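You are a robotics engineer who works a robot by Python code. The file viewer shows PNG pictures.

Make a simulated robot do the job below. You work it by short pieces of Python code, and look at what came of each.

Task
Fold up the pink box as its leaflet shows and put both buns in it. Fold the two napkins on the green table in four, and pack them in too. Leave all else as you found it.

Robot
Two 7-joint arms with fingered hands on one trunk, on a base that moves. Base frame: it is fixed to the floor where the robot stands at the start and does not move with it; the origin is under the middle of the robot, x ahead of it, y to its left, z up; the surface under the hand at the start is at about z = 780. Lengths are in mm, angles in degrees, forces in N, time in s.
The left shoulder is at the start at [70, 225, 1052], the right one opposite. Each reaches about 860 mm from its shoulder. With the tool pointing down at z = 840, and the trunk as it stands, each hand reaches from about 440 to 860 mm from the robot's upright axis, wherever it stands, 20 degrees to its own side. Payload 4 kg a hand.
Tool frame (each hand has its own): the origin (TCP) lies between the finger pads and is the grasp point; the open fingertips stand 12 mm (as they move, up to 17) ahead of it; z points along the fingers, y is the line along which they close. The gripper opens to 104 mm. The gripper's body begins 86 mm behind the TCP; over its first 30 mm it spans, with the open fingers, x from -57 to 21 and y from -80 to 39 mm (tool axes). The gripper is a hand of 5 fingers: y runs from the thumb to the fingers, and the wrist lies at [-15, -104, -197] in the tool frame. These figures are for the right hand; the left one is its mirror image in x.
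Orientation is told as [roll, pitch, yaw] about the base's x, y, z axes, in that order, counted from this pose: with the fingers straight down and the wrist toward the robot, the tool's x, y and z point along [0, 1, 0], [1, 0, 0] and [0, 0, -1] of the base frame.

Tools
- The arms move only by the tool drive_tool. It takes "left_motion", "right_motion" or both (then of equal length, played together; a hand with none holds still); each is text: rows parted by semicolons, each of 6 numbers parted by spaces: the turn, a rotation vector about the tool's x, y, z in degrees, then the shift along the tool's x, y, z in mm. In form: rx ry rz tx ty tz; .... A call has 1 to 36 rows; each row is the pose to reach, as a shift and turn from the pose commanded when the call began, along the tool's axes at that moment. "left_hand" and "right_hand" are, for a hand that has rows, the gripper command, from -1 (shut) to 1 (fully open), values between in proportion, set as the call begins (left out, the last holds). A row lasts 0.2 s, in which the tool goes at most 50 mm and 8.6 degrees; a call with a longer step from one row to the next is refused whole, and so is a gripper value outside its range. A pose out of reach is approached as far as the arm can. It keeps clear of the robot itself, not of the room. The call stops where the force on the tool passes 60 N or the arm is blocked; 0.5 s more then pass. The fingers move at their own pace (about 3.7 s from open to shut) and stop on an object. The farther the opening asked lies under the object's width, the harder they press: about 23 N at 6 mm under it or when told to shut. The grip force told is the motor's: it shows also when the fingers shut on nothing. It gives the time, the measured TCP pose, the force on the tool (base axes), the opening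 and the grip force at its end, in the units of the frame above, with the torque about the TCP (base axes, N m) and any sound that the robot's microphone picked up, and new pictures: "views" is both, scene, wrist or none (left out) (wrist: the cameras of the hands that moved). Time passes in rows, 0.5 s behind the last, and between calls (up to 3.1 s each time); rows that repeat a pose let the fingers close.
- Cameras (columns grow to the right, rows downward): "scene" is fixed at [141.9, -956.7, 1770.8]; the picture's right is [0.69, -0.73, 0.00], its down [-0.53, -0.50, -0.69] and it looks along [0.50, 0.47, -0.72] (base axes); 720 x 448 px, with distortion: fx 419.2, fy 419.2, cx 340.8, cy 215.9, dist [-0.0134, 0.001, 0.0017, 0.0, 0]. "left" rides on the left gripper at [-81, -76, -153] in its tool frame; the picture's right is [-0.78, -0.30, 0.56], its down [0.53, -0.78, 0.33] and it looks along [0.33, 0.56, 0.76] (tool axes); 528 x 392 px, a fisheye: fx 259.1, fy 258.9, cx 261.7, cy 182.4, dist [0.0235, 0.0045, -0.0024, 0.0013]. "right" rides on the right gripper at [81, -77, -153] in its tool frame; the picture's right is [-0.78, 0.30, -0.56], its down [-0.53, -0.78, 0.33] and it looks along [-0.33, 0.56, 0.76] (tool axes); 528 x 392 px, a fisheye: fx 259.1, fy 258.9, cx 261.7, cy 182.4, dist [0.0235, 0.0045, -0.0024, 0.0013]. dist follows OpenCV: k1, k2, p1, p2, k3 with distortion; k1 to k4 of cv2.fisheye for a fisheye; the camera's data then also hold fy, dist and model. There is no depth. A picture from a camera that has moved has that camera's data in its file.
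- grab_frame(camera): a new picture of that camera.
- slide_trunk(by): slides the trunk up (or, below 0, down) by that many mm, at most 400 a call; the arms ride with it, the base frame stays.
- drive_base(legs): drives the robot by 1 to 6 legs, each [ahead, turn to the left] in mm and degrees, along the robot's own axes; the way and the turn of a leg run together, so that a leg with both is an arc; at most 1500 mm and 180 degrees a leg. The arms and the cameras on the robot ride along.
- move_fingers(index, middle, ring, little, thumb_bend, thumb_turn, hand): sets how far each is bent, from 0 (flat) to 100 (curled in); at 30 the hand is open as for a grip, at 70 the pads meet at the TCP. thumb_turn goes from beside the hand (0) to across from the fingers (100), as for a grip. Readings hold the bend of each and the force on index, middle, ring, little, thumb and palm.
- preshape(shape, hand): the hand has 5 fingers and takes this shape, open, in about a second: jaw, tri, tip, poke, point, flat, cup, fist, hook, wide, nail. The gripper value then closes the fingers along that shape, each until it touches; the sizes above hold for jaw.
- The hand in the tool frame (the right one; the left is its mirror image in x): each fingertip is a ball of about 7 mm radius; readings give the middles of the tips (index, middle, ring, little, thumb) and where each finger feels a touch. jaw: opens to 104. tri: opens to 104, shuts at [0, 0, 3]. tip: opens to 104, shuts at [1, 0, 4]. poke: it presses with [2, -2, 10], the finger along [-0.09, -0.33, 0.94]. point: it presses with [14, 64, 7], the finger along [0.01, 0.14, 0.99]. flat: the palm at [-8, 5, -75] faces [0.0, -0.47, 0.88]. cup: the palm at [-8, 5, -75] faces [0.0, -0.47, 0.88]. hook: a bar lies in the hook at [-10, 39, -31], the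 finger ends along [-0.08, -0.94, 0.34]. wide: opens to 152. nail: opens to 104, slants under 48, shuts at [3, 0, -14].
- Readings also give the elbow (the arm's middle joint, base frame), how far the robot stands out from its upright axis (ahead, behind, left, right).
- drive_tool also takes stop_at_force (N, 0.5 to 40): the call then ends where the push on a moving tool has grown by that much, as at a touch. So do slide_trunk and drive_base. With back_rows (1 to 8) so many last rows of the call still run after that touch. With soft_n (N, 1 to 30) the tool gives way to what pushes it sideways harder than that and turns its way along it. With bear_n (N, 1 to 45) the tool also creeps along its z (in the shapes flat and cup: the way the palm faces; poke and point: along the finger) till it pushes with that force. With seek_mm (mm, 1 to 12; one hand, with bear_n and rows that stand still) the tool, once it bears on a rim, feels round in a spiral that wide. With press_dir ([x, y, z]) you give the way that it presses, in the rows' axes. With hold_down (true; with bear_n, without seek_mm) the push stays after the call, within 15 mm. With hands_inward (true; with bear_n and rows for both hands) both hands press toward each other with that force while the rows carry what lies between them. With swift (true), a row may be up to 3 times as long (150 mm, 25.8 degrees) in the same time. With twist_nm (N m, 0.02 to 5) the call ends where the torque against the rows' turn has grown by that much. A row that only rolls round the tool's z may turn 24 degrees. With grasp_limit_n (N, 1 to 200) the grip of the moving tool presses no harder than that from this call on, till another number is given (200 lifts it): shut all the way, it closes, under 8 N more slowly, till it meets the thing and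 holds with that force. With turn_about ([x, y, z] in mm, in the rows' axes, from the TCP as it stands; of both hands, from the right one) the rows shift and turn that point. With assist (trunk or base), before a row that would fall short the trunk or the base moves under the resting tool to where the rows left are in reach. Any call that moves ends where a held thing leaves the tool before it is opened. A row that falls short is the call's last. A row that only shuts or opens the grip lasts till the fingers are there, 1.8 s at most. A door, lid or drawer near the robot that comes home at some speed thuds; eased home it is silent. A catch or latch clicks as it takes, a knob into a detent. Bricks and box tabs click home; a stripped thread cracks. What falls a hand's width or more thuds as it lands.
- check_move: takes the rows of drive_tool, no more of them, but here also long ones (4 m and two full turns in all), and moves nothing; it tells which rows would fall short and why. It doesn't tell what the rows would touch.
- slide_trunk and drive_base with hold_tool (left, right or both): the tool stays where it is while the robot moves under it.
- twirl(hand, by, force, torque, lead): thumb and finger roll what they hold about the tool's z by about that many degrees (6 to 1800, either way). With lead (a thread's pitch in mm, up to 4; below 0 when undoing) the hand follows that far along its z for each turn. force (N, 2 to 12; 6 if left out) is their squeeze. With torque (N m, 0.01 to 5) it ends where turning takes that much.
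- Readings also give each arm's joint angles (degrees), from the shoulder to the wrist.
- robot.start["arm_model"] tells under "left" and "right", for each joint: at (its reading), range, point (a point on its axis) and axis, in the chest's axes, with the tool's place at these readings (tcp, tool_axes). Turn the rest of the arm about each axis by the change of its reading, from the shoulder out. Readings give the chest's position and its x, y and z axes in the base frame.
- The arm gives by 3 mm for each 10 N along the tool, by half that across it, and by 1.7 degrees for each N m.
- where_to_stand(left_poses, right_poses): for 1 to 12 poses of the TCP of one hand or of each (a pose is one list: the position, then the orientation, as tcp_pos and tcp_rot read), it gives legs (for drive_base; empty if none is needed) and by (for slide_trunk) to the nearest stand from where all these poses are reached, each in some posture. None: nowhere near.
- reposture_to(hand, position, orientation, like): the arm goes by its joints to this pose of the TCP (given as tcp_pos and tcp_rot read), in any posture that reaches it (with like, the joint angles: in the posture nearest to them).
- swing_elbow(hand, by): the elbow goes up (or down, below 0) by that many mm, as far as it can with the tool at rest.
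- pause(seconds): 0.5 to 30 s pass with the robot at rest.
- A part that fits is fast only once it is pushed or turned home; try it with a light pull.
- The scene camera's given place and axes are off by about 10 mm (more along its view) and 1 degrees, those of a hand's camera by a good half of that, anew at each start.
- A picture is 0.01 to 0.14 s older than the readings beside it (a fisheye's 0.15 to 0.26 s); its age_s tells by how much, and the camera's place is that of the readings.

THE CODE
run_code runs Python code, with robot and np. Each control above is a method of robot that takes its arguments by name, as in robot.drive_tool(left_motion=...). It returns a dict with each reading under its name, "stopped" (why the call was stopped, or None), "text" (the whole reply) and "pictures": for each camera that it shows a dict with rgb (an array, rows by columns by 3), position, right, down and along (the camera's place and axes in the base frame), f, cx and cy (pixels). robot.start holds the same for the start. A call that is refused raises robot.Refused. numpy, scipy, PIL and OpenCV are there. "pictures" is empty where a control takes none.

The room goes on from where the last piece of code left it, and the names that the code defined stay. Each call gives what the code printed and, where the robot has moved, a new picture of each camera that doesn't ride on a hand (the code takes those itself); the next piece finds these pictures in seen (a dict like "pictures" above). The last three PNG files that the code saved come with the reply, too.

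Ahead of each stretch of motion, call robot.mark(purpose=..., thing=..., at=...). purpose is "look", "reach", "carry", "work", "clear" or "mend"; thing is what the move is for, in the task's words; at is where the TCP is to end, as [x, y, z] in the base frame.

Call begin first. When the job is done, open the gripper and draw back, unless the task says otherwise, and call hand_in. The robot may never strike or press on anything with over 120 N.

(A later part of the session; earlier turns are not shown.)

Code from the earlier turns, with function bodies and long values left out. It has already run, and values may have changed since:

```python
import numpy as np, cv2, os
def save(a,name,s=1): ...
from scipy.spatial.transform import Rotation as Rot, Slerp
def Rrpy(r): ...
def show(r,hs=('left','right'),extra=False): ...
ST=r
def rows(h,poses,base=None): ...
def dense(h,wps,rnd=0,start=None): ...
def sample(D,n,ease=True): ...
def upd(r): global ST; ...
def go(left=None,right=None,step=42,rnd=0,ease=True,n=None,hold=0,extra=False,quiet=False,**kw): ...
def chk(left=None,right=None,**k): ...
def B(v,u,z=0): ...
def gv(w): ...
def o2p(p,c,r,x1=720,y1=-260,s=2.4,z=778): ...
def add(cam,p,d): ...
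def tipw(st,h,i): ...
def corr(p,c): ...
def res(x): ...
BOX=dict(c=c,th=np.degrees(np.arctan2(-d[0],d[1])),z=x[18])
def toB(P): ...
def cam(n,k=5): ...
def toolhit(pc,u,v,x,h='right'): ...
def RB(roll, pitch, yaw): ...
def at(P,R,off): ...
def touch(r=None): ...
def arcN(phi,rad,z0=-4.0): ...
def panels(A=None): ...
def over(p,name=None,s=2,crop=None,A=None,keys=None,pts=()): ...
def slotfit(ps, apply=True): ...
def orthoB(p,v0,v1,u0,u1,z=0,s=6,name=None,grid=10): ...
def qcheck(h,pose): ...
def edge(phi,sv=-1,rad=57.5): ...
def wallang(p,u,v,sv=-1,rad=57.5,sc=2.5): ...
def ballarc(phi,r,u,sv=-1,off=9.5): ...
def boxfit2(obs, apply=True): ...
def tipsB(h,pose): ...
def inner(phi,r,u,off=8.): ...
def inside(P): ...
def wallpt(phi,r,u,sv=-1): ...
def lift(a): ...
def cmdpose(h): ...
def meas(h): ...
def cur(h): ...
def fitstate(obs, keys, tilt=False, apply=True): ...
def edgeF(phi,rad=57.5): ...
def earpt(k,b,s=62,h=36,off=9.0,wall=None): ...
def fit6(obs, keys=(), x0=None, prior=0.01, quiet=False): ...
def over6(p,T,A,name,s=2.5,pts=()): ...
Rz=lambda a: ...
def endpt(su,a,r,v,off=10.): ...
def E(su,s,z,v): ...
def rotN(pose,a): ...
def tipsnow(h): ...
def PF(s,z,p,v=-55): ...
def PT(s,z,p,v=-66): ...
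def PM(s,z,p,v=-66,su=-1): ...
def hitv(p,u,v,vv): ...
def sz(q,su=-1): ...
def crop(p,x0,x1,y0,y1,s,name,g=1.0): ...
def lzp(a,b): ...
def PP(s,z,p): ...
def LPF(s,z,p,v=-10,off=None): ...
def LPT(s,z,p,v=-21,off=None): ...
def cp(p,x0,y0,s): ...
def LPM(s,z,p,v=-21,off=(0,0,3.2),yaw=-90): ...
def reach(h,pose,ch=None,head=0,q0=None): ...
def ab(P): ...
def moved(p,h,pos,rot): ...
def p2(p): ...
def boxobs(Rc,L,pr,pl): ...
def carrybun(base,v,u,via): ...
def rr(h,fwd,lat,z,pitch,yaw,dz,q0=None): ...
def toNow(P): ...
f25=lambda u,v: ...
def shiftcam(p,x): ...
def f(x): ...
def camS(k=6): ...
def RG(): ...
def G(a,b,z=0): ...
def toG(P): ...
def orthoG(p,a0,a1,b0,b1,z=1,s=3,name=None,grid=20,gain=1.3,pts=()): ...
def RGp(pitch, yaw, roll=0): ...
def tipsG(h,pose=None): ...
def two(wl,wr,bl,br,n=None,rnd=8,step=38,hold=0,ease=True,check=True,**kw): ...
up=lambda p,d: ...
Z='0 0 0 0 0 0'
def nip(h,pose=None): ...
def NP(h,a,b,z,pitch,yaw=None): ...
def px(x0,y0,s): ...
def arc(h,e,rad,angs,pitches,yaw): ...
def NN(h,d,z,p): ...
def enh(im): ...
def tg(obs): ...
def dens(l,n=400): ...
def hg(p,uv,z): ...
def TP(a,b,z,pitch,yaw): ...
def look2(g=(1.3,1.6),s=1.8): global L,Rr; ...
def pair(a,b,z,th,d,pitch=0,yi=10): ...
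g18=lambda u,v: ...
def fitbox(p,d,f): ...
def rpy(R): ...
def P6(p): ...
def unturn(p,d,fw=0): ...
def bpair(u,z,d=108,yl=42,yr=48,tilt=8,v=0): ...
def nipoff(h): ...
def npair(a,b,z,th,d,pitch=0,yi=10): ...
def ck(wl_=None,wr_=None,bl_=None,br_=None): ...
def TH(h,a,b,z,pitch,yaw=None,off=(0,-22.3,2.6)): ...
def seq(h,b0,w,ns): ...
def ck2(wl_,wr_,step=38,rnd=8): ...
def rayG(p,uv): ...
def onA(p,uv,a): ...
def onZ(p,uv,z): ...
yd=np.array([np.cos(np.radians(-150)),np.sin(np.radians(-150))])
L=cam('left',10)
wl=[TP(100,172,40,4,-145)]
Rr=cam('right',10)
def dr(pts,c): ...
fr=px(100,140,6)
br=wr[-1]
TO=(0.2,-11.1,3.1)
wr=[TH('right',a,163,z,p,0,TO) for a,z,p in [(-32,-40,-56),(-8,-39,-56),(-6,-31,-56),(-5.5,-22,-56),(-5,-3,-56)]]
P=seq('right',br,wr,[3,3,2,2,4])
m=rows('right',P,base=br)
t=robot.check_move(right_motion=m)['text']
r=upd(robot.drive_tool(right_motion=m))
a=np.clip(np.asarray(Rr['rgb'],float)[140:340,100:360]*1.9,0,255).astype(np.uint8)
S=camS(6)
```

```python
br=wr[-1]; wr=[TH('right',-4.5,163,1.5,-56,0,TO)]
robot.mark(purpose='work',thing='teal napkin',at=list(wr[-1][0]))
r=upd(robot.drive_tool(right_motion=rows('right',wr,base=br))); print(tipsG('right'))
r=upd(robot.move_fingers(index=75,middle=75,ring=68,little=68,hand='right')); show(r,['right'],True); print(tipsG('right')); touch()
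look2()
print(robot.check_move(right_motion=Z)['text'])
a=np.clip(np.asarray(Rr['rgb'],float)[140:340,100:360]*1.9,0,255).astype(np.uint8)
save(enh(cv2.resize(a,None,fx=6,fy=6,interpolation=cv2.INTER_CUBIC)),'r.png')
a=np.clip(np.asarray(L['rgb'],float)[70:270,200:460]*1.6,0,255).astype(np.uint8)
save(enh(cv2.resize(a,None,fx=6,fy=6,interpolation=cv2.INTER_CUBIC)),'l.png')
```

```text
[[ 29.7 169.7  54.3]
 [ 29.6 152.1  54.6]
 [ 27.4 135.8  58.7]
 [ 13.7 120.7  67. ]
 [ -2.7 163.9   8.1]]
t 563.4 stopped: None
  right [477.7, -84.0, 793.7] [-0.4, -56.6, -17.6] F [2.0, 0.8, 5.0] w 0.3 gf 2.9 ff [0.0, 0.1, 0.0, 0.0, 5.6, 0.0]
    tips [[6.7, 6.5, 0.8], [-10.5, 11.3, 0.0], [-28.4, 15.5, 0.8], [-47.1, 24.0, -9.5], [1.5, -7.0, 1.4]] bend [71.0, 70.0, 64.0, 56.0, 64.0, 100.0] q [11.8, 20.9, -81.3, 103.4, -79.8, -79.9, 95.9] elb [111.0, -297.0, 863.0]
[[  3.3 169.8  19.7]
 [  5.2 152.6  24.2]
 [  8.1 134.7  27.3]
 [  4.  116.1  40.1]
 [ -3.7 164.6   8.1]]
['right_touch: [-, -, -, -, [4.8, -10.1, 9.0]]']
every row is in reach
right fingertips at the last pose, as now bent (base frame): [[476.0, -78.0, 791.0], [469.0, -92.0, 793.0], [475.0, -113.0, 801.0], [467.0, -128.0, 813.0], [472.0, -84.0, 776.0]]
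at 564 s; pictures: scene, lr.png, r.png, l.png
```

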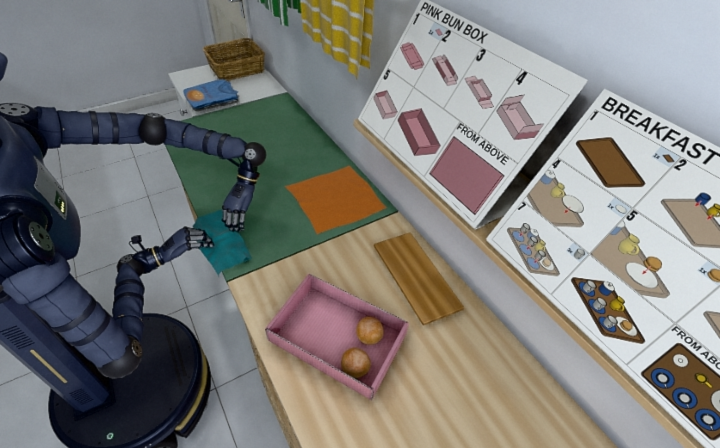

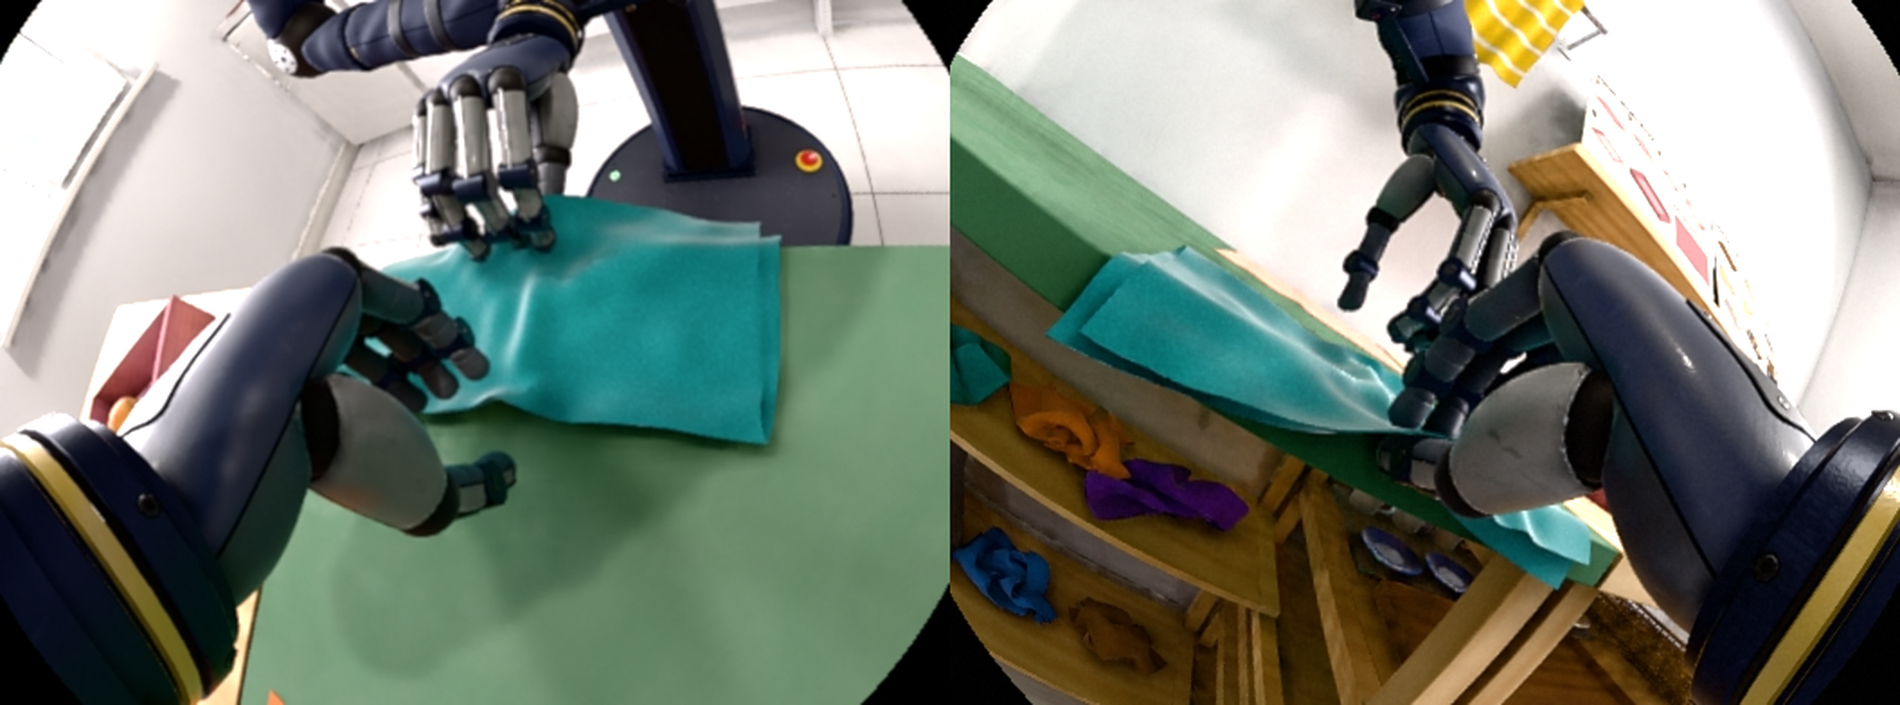

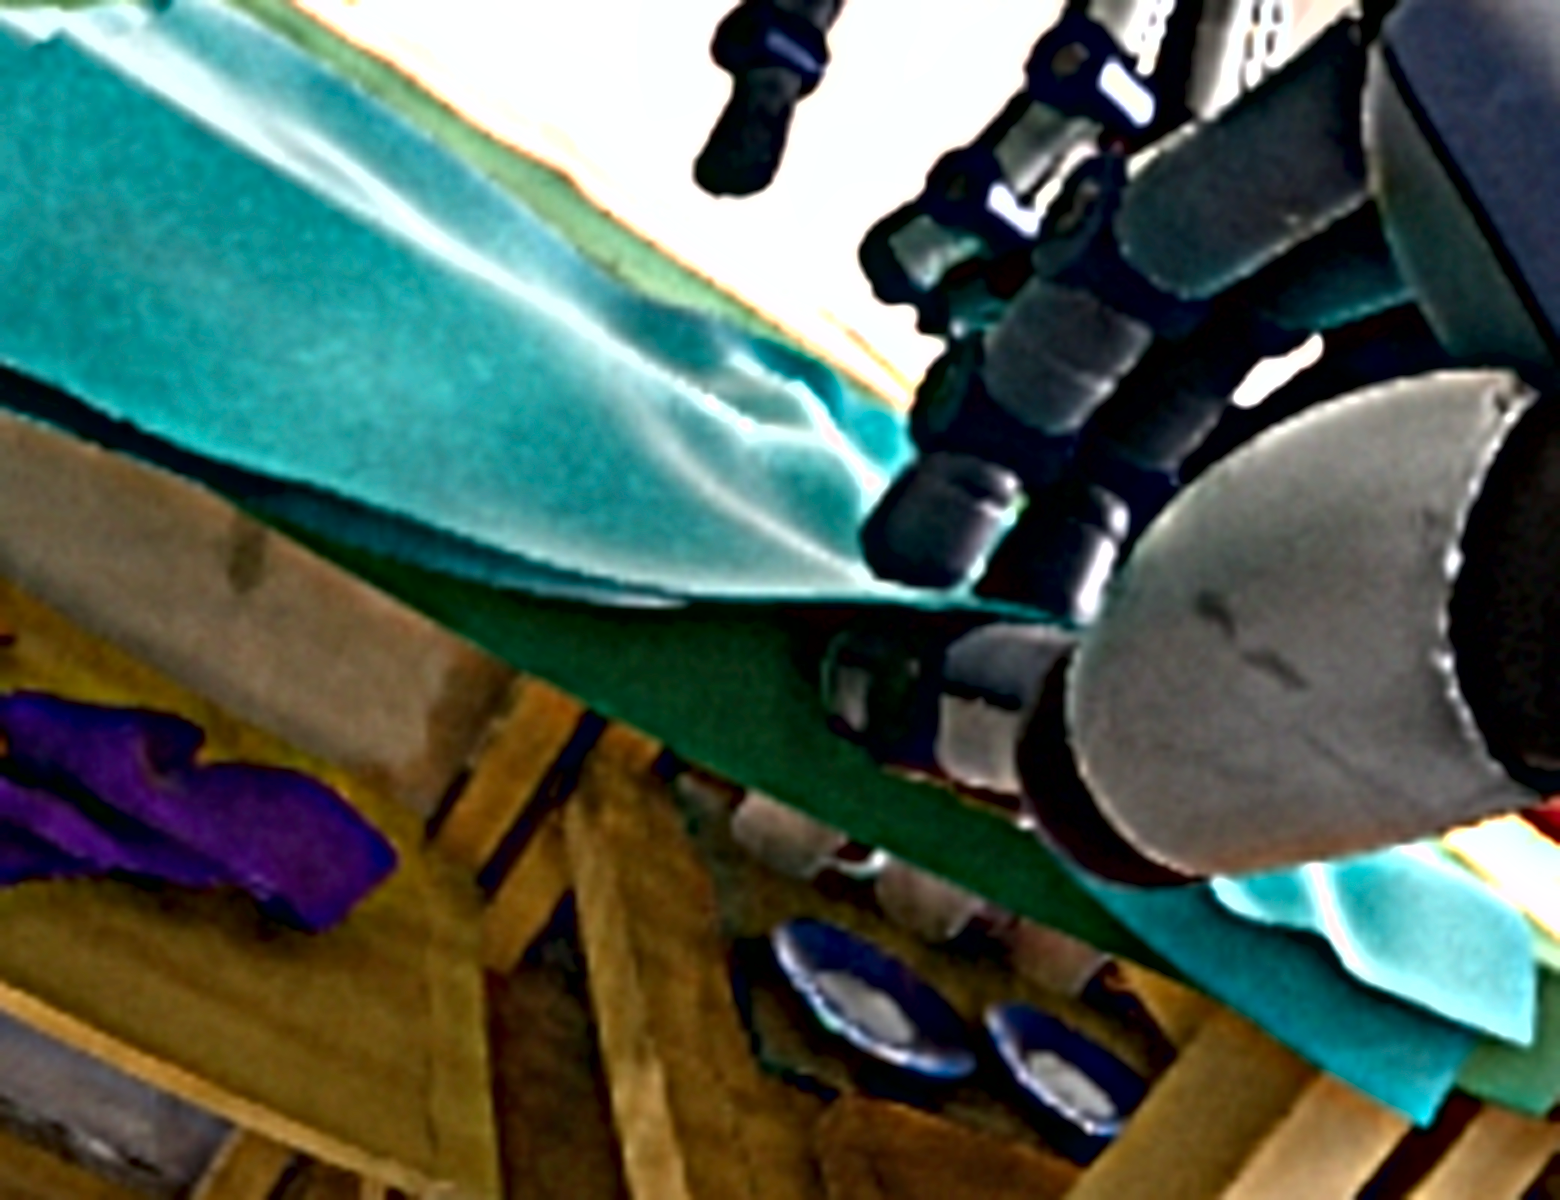

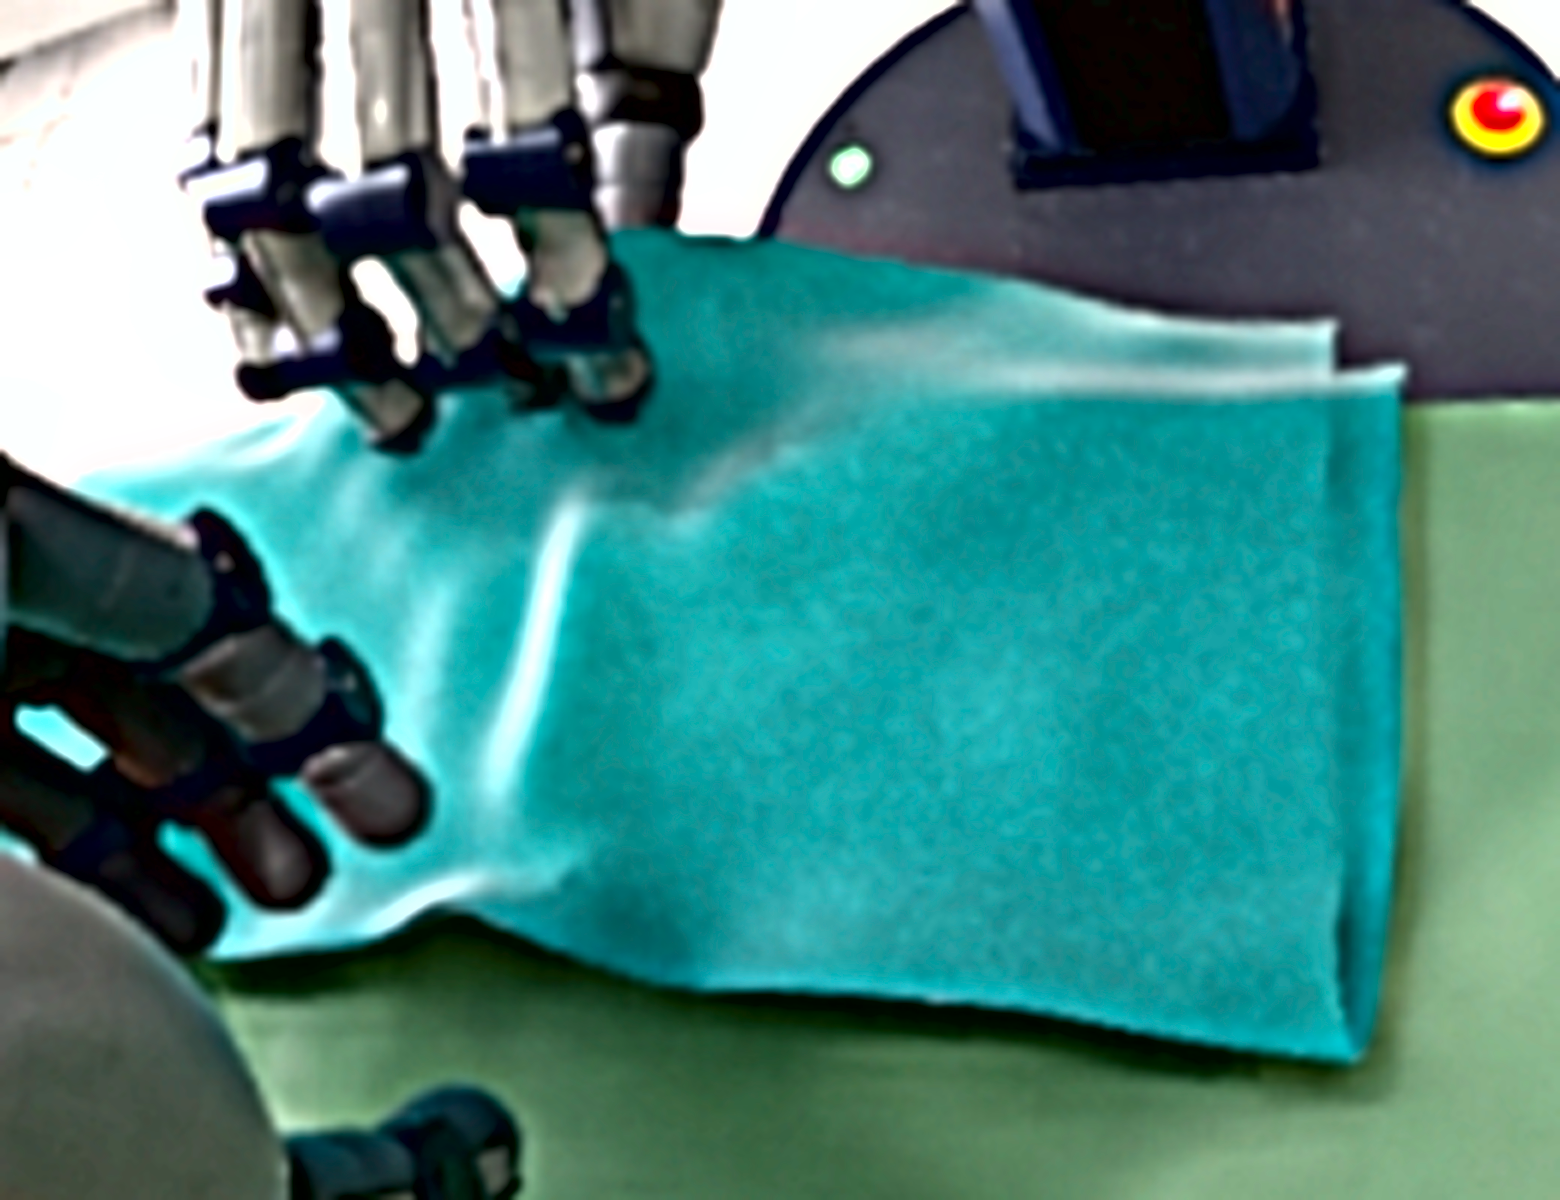

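```python
L=cam('left',10); S=camS(10)
fl=px(200,70,6)
for z in (4,10,16): print(z,[hg(L,fl(*q),z) for q in [(1362,1060),(1000,1002),(700,990),(560,955),(440,912),(340,945),(220,958)]])
orthoG(L,-40,130,90,310,z=10,s=6,gain=1.6,name='o.png')
orthoG(S,-40,130,10,320,z=8,s=4,gain=1.5,name='s.png')
print(toG(L['position']))
```

```text
4 [[90.1, 286.6], [86.8, 240.7], [89.6, 199.4], [87.1, 176.8], [82.9, 154.9], [90.1, 138.0], [95.3, 114.5]]
10 [[91.1, 286.5], [87.9, 242.1], [90.5, 202.0], [88.1, 180.1], [84.1, 158.9], [91.1, 142.5], [96.1, 119.8]]
16 [[92.0, 286.5], [88.9, 243.4], [91.5, 204.6], [89.2, 183.5], [85.2, 162.9], [92.0, 147.1], [96.9, 125.0]]
[120.95103295 284.63596348 198.21567925]
at 564 s; pictures: o.png, s.png
```

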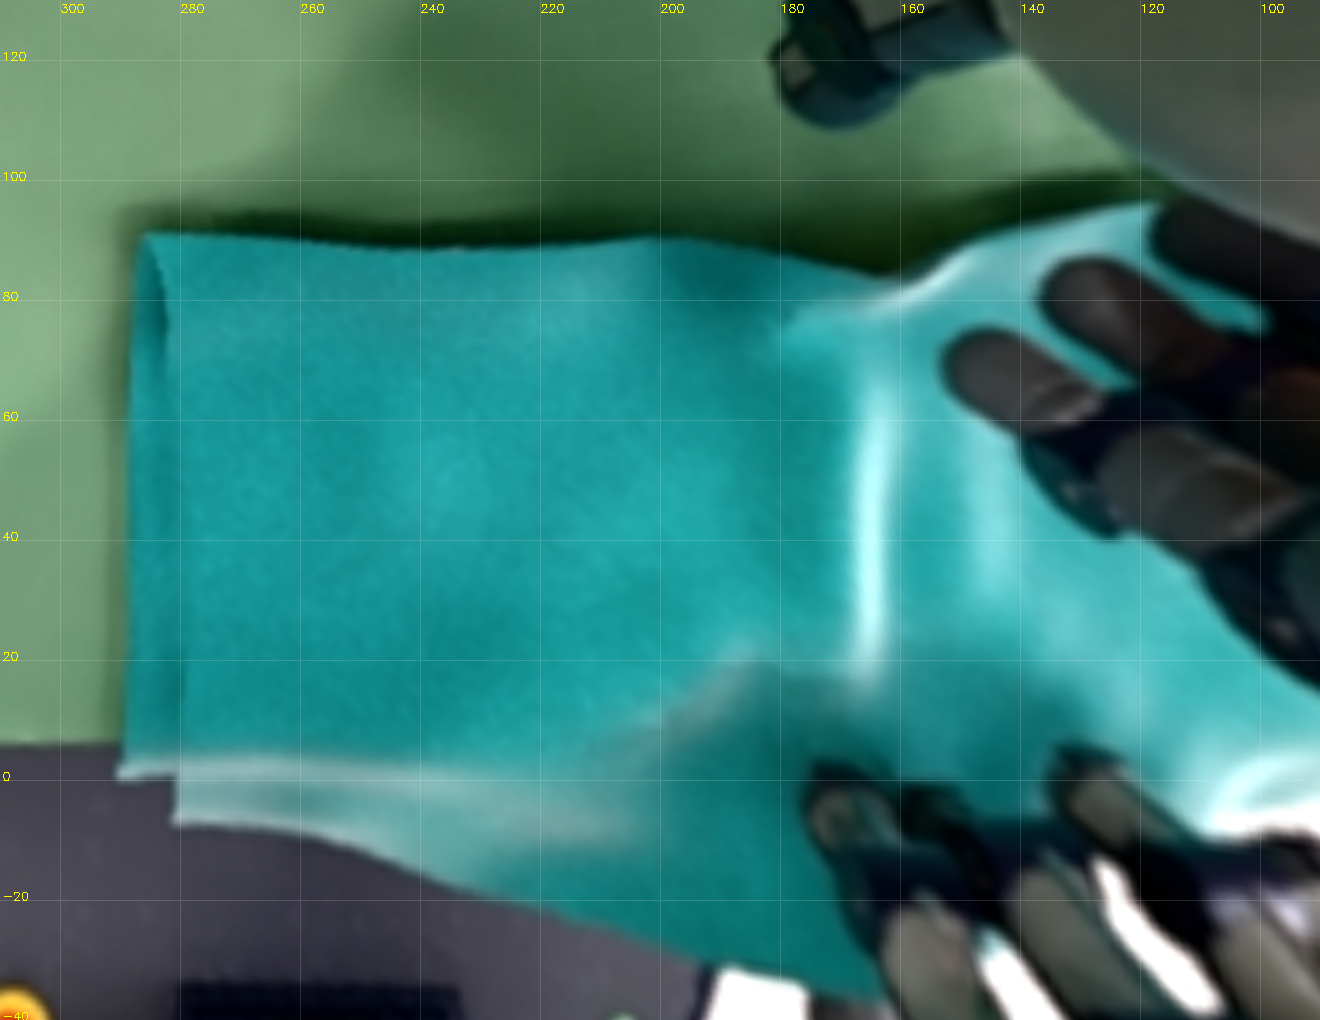

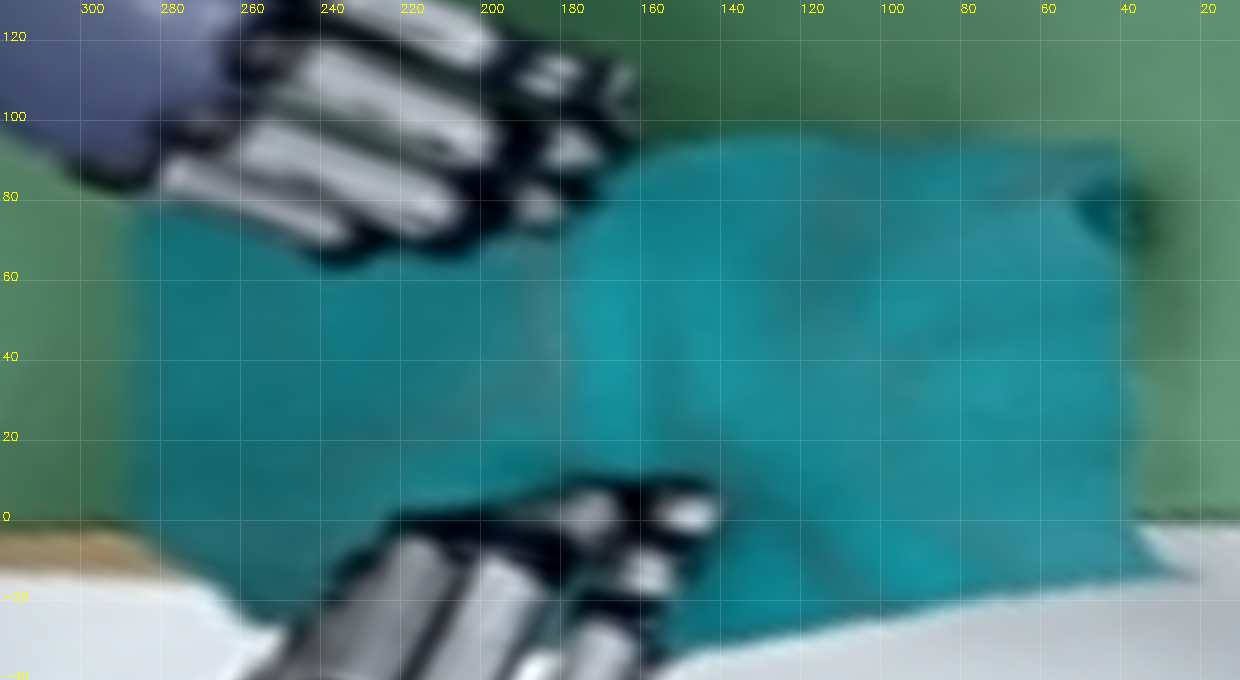

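```python
bl=wl[-1]
N=np.array([74,163.]); T0=N-6*yd
wl=[TP(T0[0]+4,T0[1],34,0,-150),TP(*T0,14.5,0,-150)]
robot.mark(purpose='reach',thing='teal napkin',at=list(wl[-1][0]))
r=upd(robot.drive_tool(left_motion=rows('left',sample(dense('left',wl,4,start=bl),5),base=bl))); show(r,['left'],True); print(tipsG('left'))
bl=wl[-1]; wl=[TP(*N,15,0,-150)]
robot.mark(purpose='work',thing='teal napkin',at=list(wl[-1][0]))
r=upd(robot.drive_tool(left_motion=rows('left',seq('left',bl,wl,[5])+[wl[-1]]*3,base=bl),left_hand=-1,grasp_limit_n=15)); show(r,extra=True); print(tipsG('left'))
look2()
a=np.hstack([np.clip(L['rgb'][170:290,210:340]*2.4,0,255),np.clip(Rr['rgb'][140:260,170:300]*2.2,0,255)]); save(a,'z.png',7)
S=camS(6); crop(S,175,275,195,285,11,'s.png',1.5)
```

```text
t 565.7 stopped: None
  left [553.2, -104.8, 793.4] [0.8, 0.9, -167.3] F [0.9, -3.1, 1.7] w 33.3 gf 0.0 ff [0.0, 0.1, 0.0, 0.1, 0.0, 0.0]
    tips [[-5.5, 23.4, 3.1], [11.0, 23.7, 4.0], [27.6, 22.4, 0.9], [42.8, 25.0, -11.5], [-0.2, -23.6, 2.7]] bend [58.0, 57.0, 58.0, 58.0, 57.0, 100.0] q [66.6, 9.3, -81.1, 58.3, 103.4, -88.8, -103.3] elb [520.0, 181.0, 1043.0]
  > left joints allow a turn about the tool's z of: [80.0, -190.0]
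[[ 54.4 159.1  10.9]
 [ 62.5 144.7  10.2]
 [ 71.9 131.   13.5]
 [ 77.  116.6  26.1]
 [ 97.6 178.2  12.1]]
t 567.8 stopped: None
  left [547.1, -105.8, 794.4] [0.8, 0.9, -167.3] F [1.3, -3.9, 1.8] w 0.0 gf 15.2 ff [0.0, 0.0, 0.0, 0.1, 0.1, 0.0]
    tips [[-5.3, 2.8, 3.6], [12.2, 2.4, 4.5], [27.4, -0.4, 1.2], [42.2, 1.6, -12.1], [-0.4, -10.0, 4.4]] bend [70.0, 71.0, 72.0, 72.0, 70.0, 100.0] q [66.3, 9.7, -81.1, 60.0, 103.2, -88.4, -102.0] elb [520.0, 183.0, 1042.0]
  right [476.8, -83.9, 791.6] [-0.6, -56.4, -17.4] F [2.2, -1.6, -0.5] w 1.4 gf 0.3 ff [0.0, 0.0, 0.0, 0.1, 0.1, 0.0]
    tips [[4.5, -2.5, -3.4], [-9.8, -2.5, -4.6], [-28.2, 11.0, 0.9], [-45.6, 20.8, -9.6], [-0.1, -15.7, 4.1]] bend [74.0, 75.0, 68.0, 59.0, 69.0, 100.0] q [11.8, 20.9, -81.4, 103.2, -79.7, -79.9, 95.9] elb [111.0, -297.0, 863.0]
  > left joints allow a turn about the tool's z of: [80.0, -190.0]
[[ 66.8 166.5  11.7]
 [ 75.9 151.6  11. ]
 [ 86.  139.9  14.6]
 [ 91.4 126.2  28.1]
 [ 80.3 168.7  11.2]]
at 580 s; pictures: scene, lr.png, z.png, s.png
```

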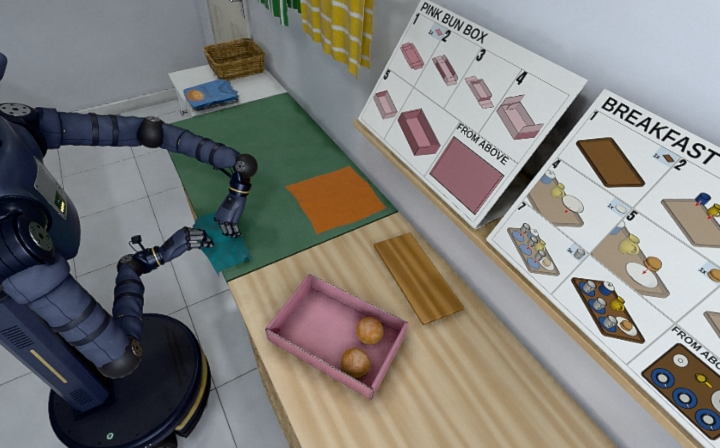

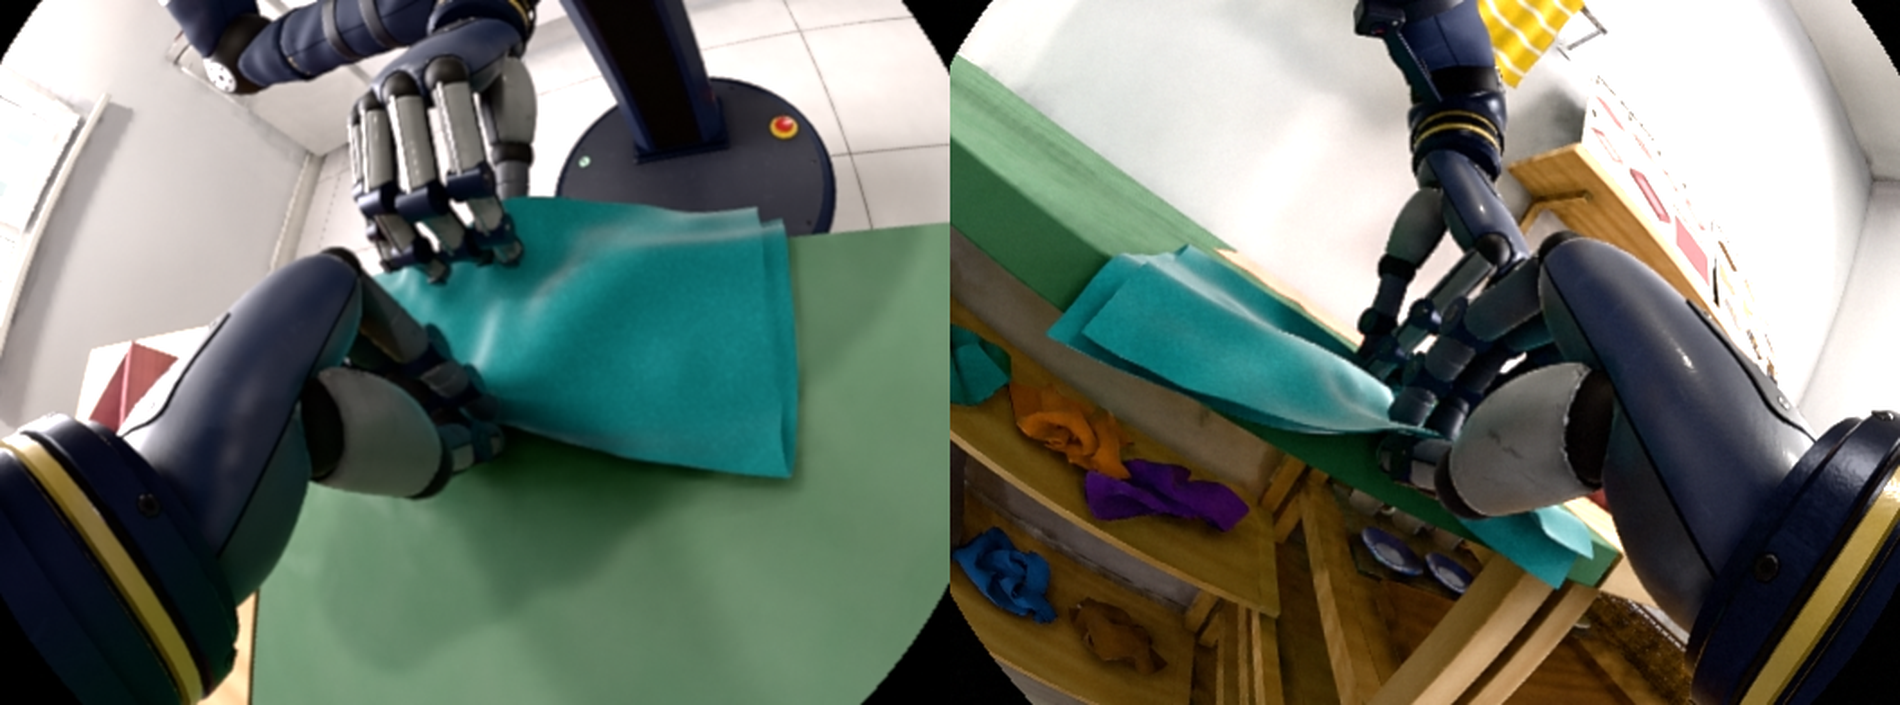

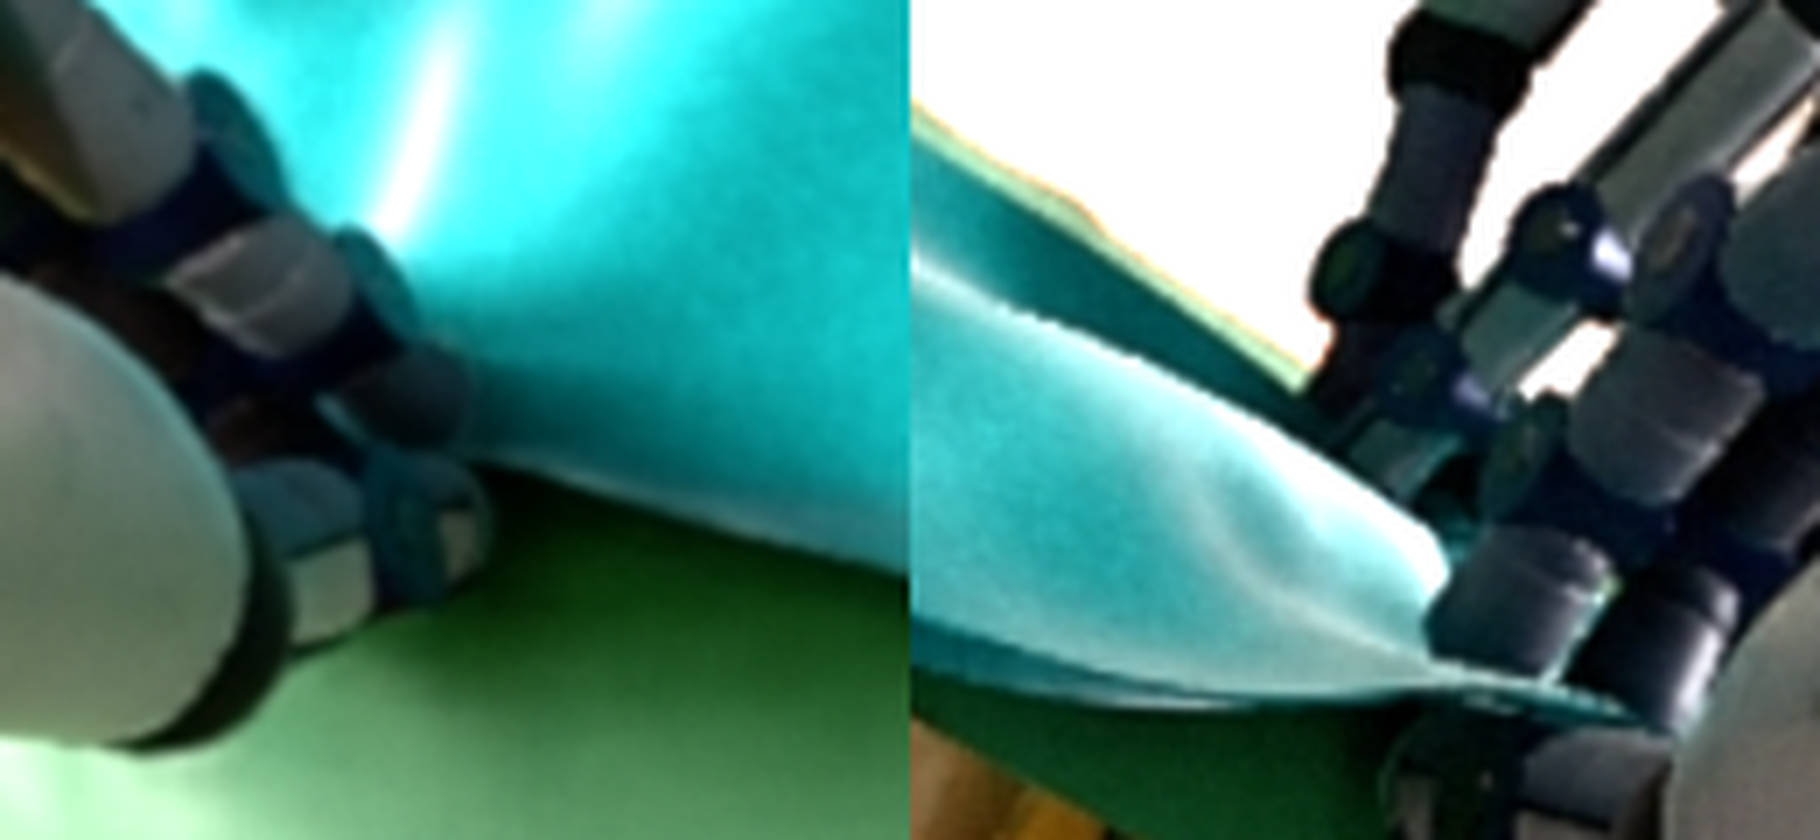

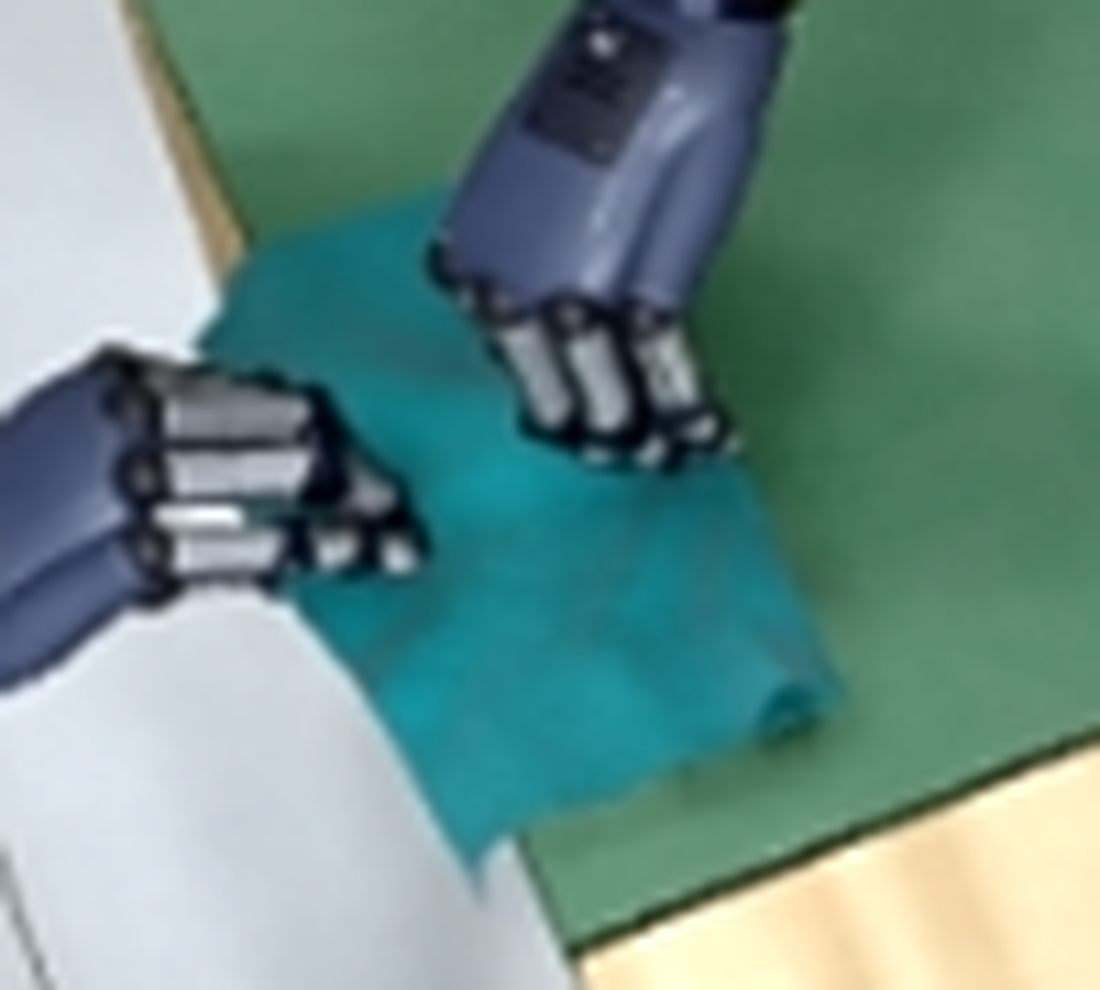

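```python
robot.mark(purpose='work',thing='teal napkin',at=list(wr[-1][0]))
r=upd(robot.move_fingers(thumb_bend=73,hand='right')); show(r,['right'],True)
def nipo(h):
    T=np.array(ST[h+'_fingertips']); return (T[4]+(T[0]*.6+T[1]*.4))/2
NO={h:nipo(h) for h in ('left','right')}; print(NO)
bl,br=wl[-1],wr[-1]; nl,nr=nip('left',bl),nip('right',br); print(nl,nr,np.linalg.norm(nl-nr))
def spair(M,phi,d,il,ll,ir,lr,dz=0):
    # M: base-frame middle, phi: base-frame facing; inward yaw and outward lean of each hand
    Rz=Rot.from_euler('z',phi,degrees=True).as_matrix(); e=Rz@np.array([0,d/2,dz/2])
    Rl=Rz@Rot.from_euler('x',-ll,degrees=True).as_matrix()@Rrpy([0,0,-il]); Rq=Rz@Rot.from_euler('x',lr,degrees=True).as_matrix()@Rrpy([0,0,ir])
    return at(M+e,Rl,NO['left']),at(M-e,Rq,NO['right'])
M0=(nl+nr)/2; d0=np.linalg.norm((nl-nr)[:2])
p=spair(G(*M0),-107.6,d0,60,0,90,56,nl[2]-nr[2]); print([(np.linalg.norm(a[0]-b[0]).round(1),np.degrees(Rot.from_matrix(a[1].T@b[1]).magnitude()).round(1)) for a,b in zip(p,(bl,br))])
W=[spair(G(M0[0]+2,M0[1],25),-107.6,d0,58,1,88,53,2),spair(G(M0[0]+8,M0[1],55),-107.6,d0,50,4,82,46)]
wl=[w[0] for w in W]; wr=[w[1] for w in W]
r=two(wl,wr,bl,br,step=18,rnd=4)
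look2()
S=camS(6); crop(S,175,275,185,275,11,'s.png',1.5)
```

```text
t 581.9 stopped: None
  right [476.1, -83.7, 791.3] [-0.6, -56.4, -17.4] F [0.7, -1.3, -1.6] w 0.0 gf 0.7 ff [0.0, 0.0, 0.0, 0.0, 1.8, 0.0]
    tips [[6.0, 1.8, -0.9], [-10.3, 0.8, -3.6], [-28.2, 11.0, 0.9], [-45.6, 20.8, -9.6], [-0.1, -10.9, 2.9]] bend [73.0, 74.0, 68.0, 59.0, 68.0, 100.0] q [11.7, 20.9, -81.4, 103.3, -79.7, -79.9, 95.9] elb [110.0, -297.0, 863.0]
{'left': array([ 1.5 , -3.57,  4.2 ]), 'right': array([-0.31, -4.75,  0.46])}
[ 77.8 163.5  10.8] [ -3.1 162.5   8.2] 80.94794623707261
[(np.float64(0.5), np.float64(0.0)), (np.float64(0.5), np.float64(0.0))]
t 583.5 stopped: None
  left [554.1, -110.0, 839.2] [-1.8, -2.2, -157.6] F [0.9, -2.8, -0.5] w 0.0 gf 14.8 ff [0.1, 0.0, 0.0, 0.1, 0.0, 0.1]
    tips [[-4.3, 3.8, 4.1], [12.2, 1.2, 5.6], [27.4, -0.4, 1.2], [42.2, 1.6, -12.1], [0.9, -8.9, 4.4]] bend [69.0, 71.0, 72.0, 72.0, 70.0, 100.0] q [68.5, 11.3, -77.2, 61.4, 106.7, -89.6, -91.4] elb [527.0, 191.0, 1056.0]
  right [485.0, -86.3, 837.8] [7.7, -45.7, -28.6] F [1.7, -0.4, -3.1] w 0.0 gf 0.1 ff [0.0, 0.0, 0.0, 0.0, 0.1, 0.1]
    tips [[6.0, 1.8, -0.9], [-10.3, 0.8, -3.6], [-28.2, 11.0, 0.9], [-45.6, 20.8, -9.6], [-0.4, -10.4, 3.2]] bend [73.0, 74.0, 68.0, 59.0, 69.0, 100.0] q [11.7, 18.1, -74.7, 115.6, -65.3, -83.3, 83.7] elb [118.0, -284.0, 859.0]
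  > left joints allow a turn about the tool's z of: [90.0, -240.0]
  > right joints allow a turn about the tool's z of: [60.0, -240.0]
at 584 s; pictures: scene, lr.png, s.png
```

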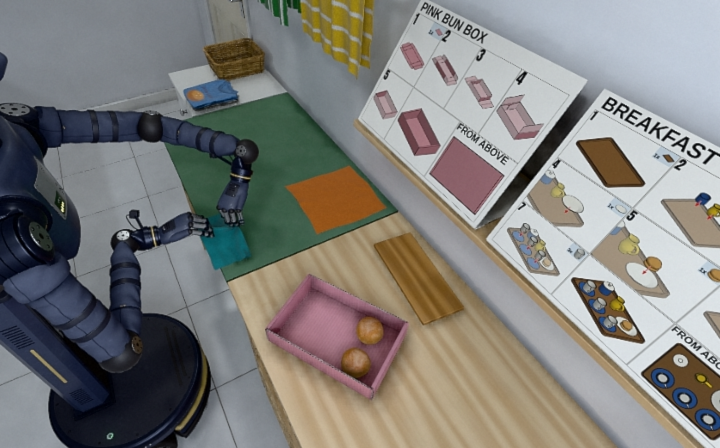

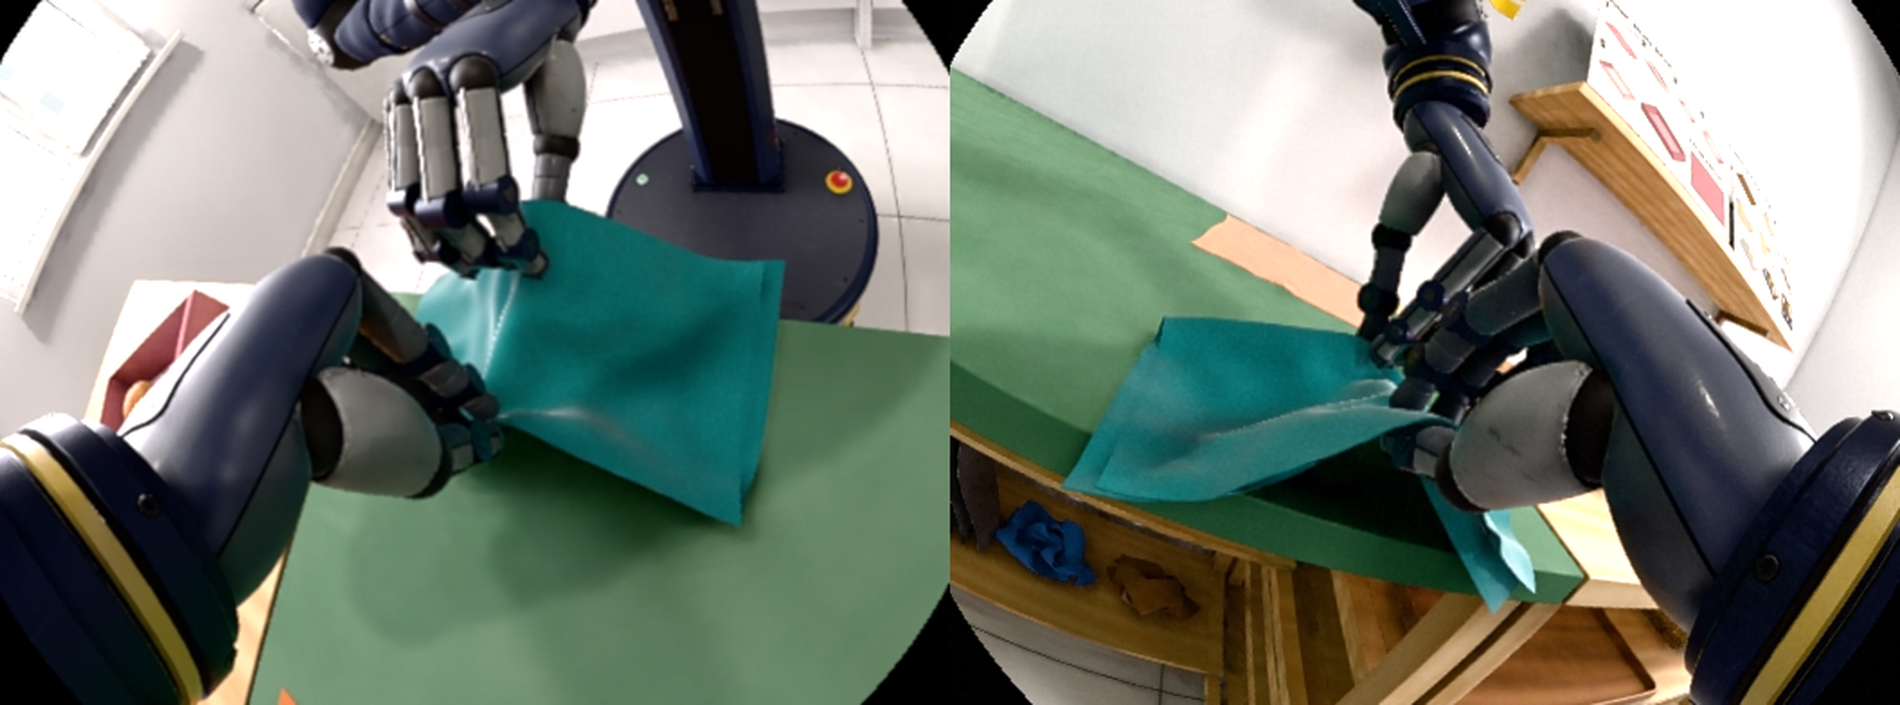

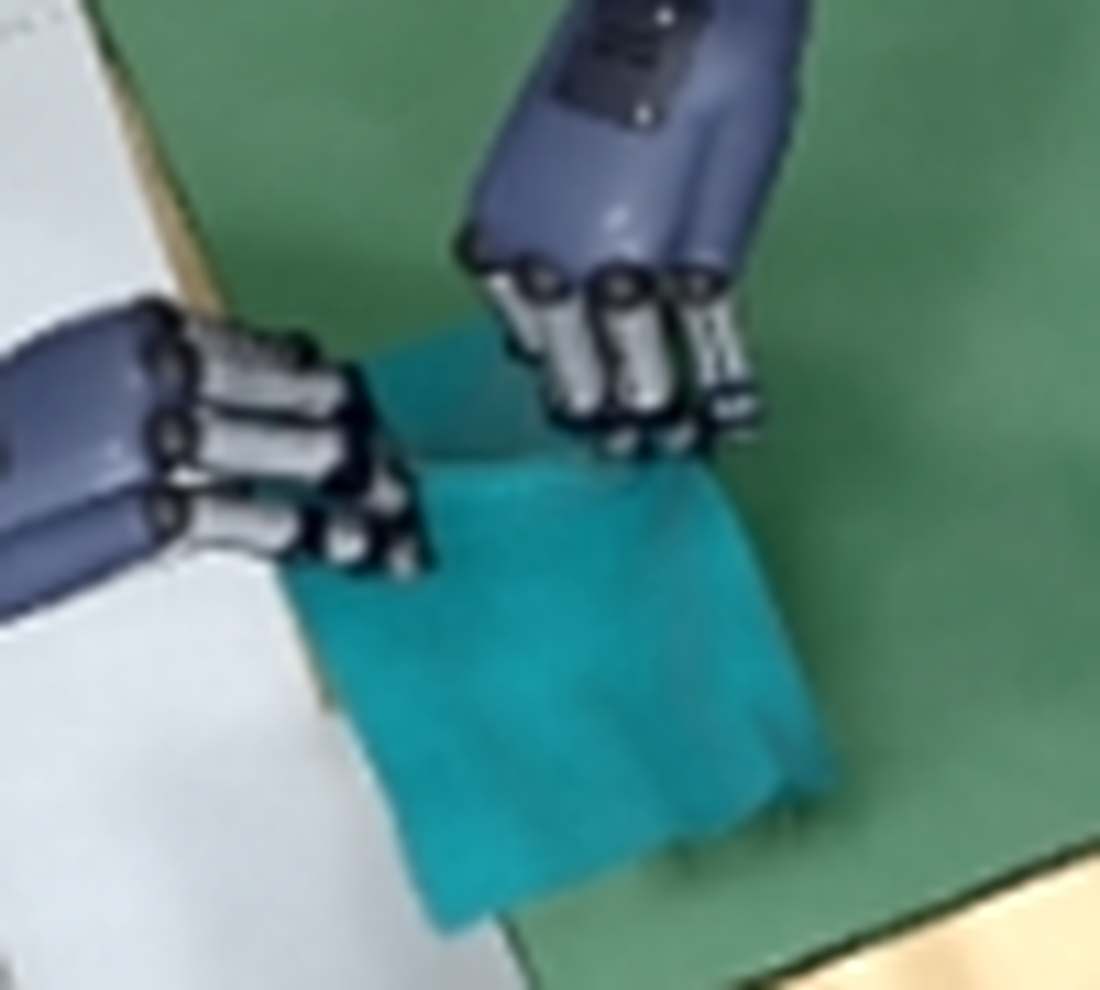

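```python
NO={h:nipo(h) for h in ('left','right')}; bl,br=wl[-1],wr[-1]
nl,nr=nip('left',bl),nip('right',br); D=float(np.linalg.norm(nl-nr)); print(nl,nr,D)
def arc(s,d,pose0=(83.8,54.1,-18.6)):
    t=np.radians(d); h=np.radians(pose0[2]); c=s if abs(t)<1e-6 else 2*s/t*np.sin(t/2)
    return pose0[0]+c*np.cos(h+t/2),pose0[1]+c*np.sin(h+t/2),pose0[2]+d
def unmove(p,new,old=(83.8,54.1,-18.6)):
    M=Rot.from_euler('z',old[2]-new[2],degrees=True).as_matrix()
    return (M@(p[0]-np.r_[new[:2],0])+np.r_[old[:2],0],M@p[1])
HC=(27,12,45,20)
def bp(u,z,v=4,hc=None): return spair(B(v,u,z),BOX['th']-90,D,*(hc or HC))
LAY=[(40,205),(-22,165),(-22,135),(5,118),(40,100),(74,73),(96,48)]
for s,d in [(60,-45),(90,-45),(90,-50),(90,-55),(110,-50),(110,-58)]:
    new=arc(s,d); Wb=[[unmove(q,new) for q in bp(*x)] for x in LAY]
    W0=[spair(G(70,165,130),-98,D,42,8,68,34),spair(G(140,168,195),-62,D,33,11,52,24)]
    print(s,d,toG(np.r_[new[:2],0])[:2].round(),toG((Wb[0][0][0]+Wb[0][1][0])/2).round(),ck([w[0] for w in W0+Wb],[w[1] for w in W0+Wb]))
```

```text
[ 85.5 162.6  54.7] [  5.2 162.8  55.1] 80.30124532035602
60 -45 [-365.  152.] [269. 259. 212.] every row is in reach
90 -45 [-338.  141.] [242. 249. 212.] every row is in reach
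90 -50 [-340.  137.] [232. 310. 212.] every row is in reach
90 -55 [-342.  134.] [216. 369. 212.] every row is in reach
110 -50 [-322.  129.] [214. 302. 212.] every row is in reach
110 -58 [-327.  123.] [188. 395. 212.] every row is in reach
at 584 s; pictures: scene
```

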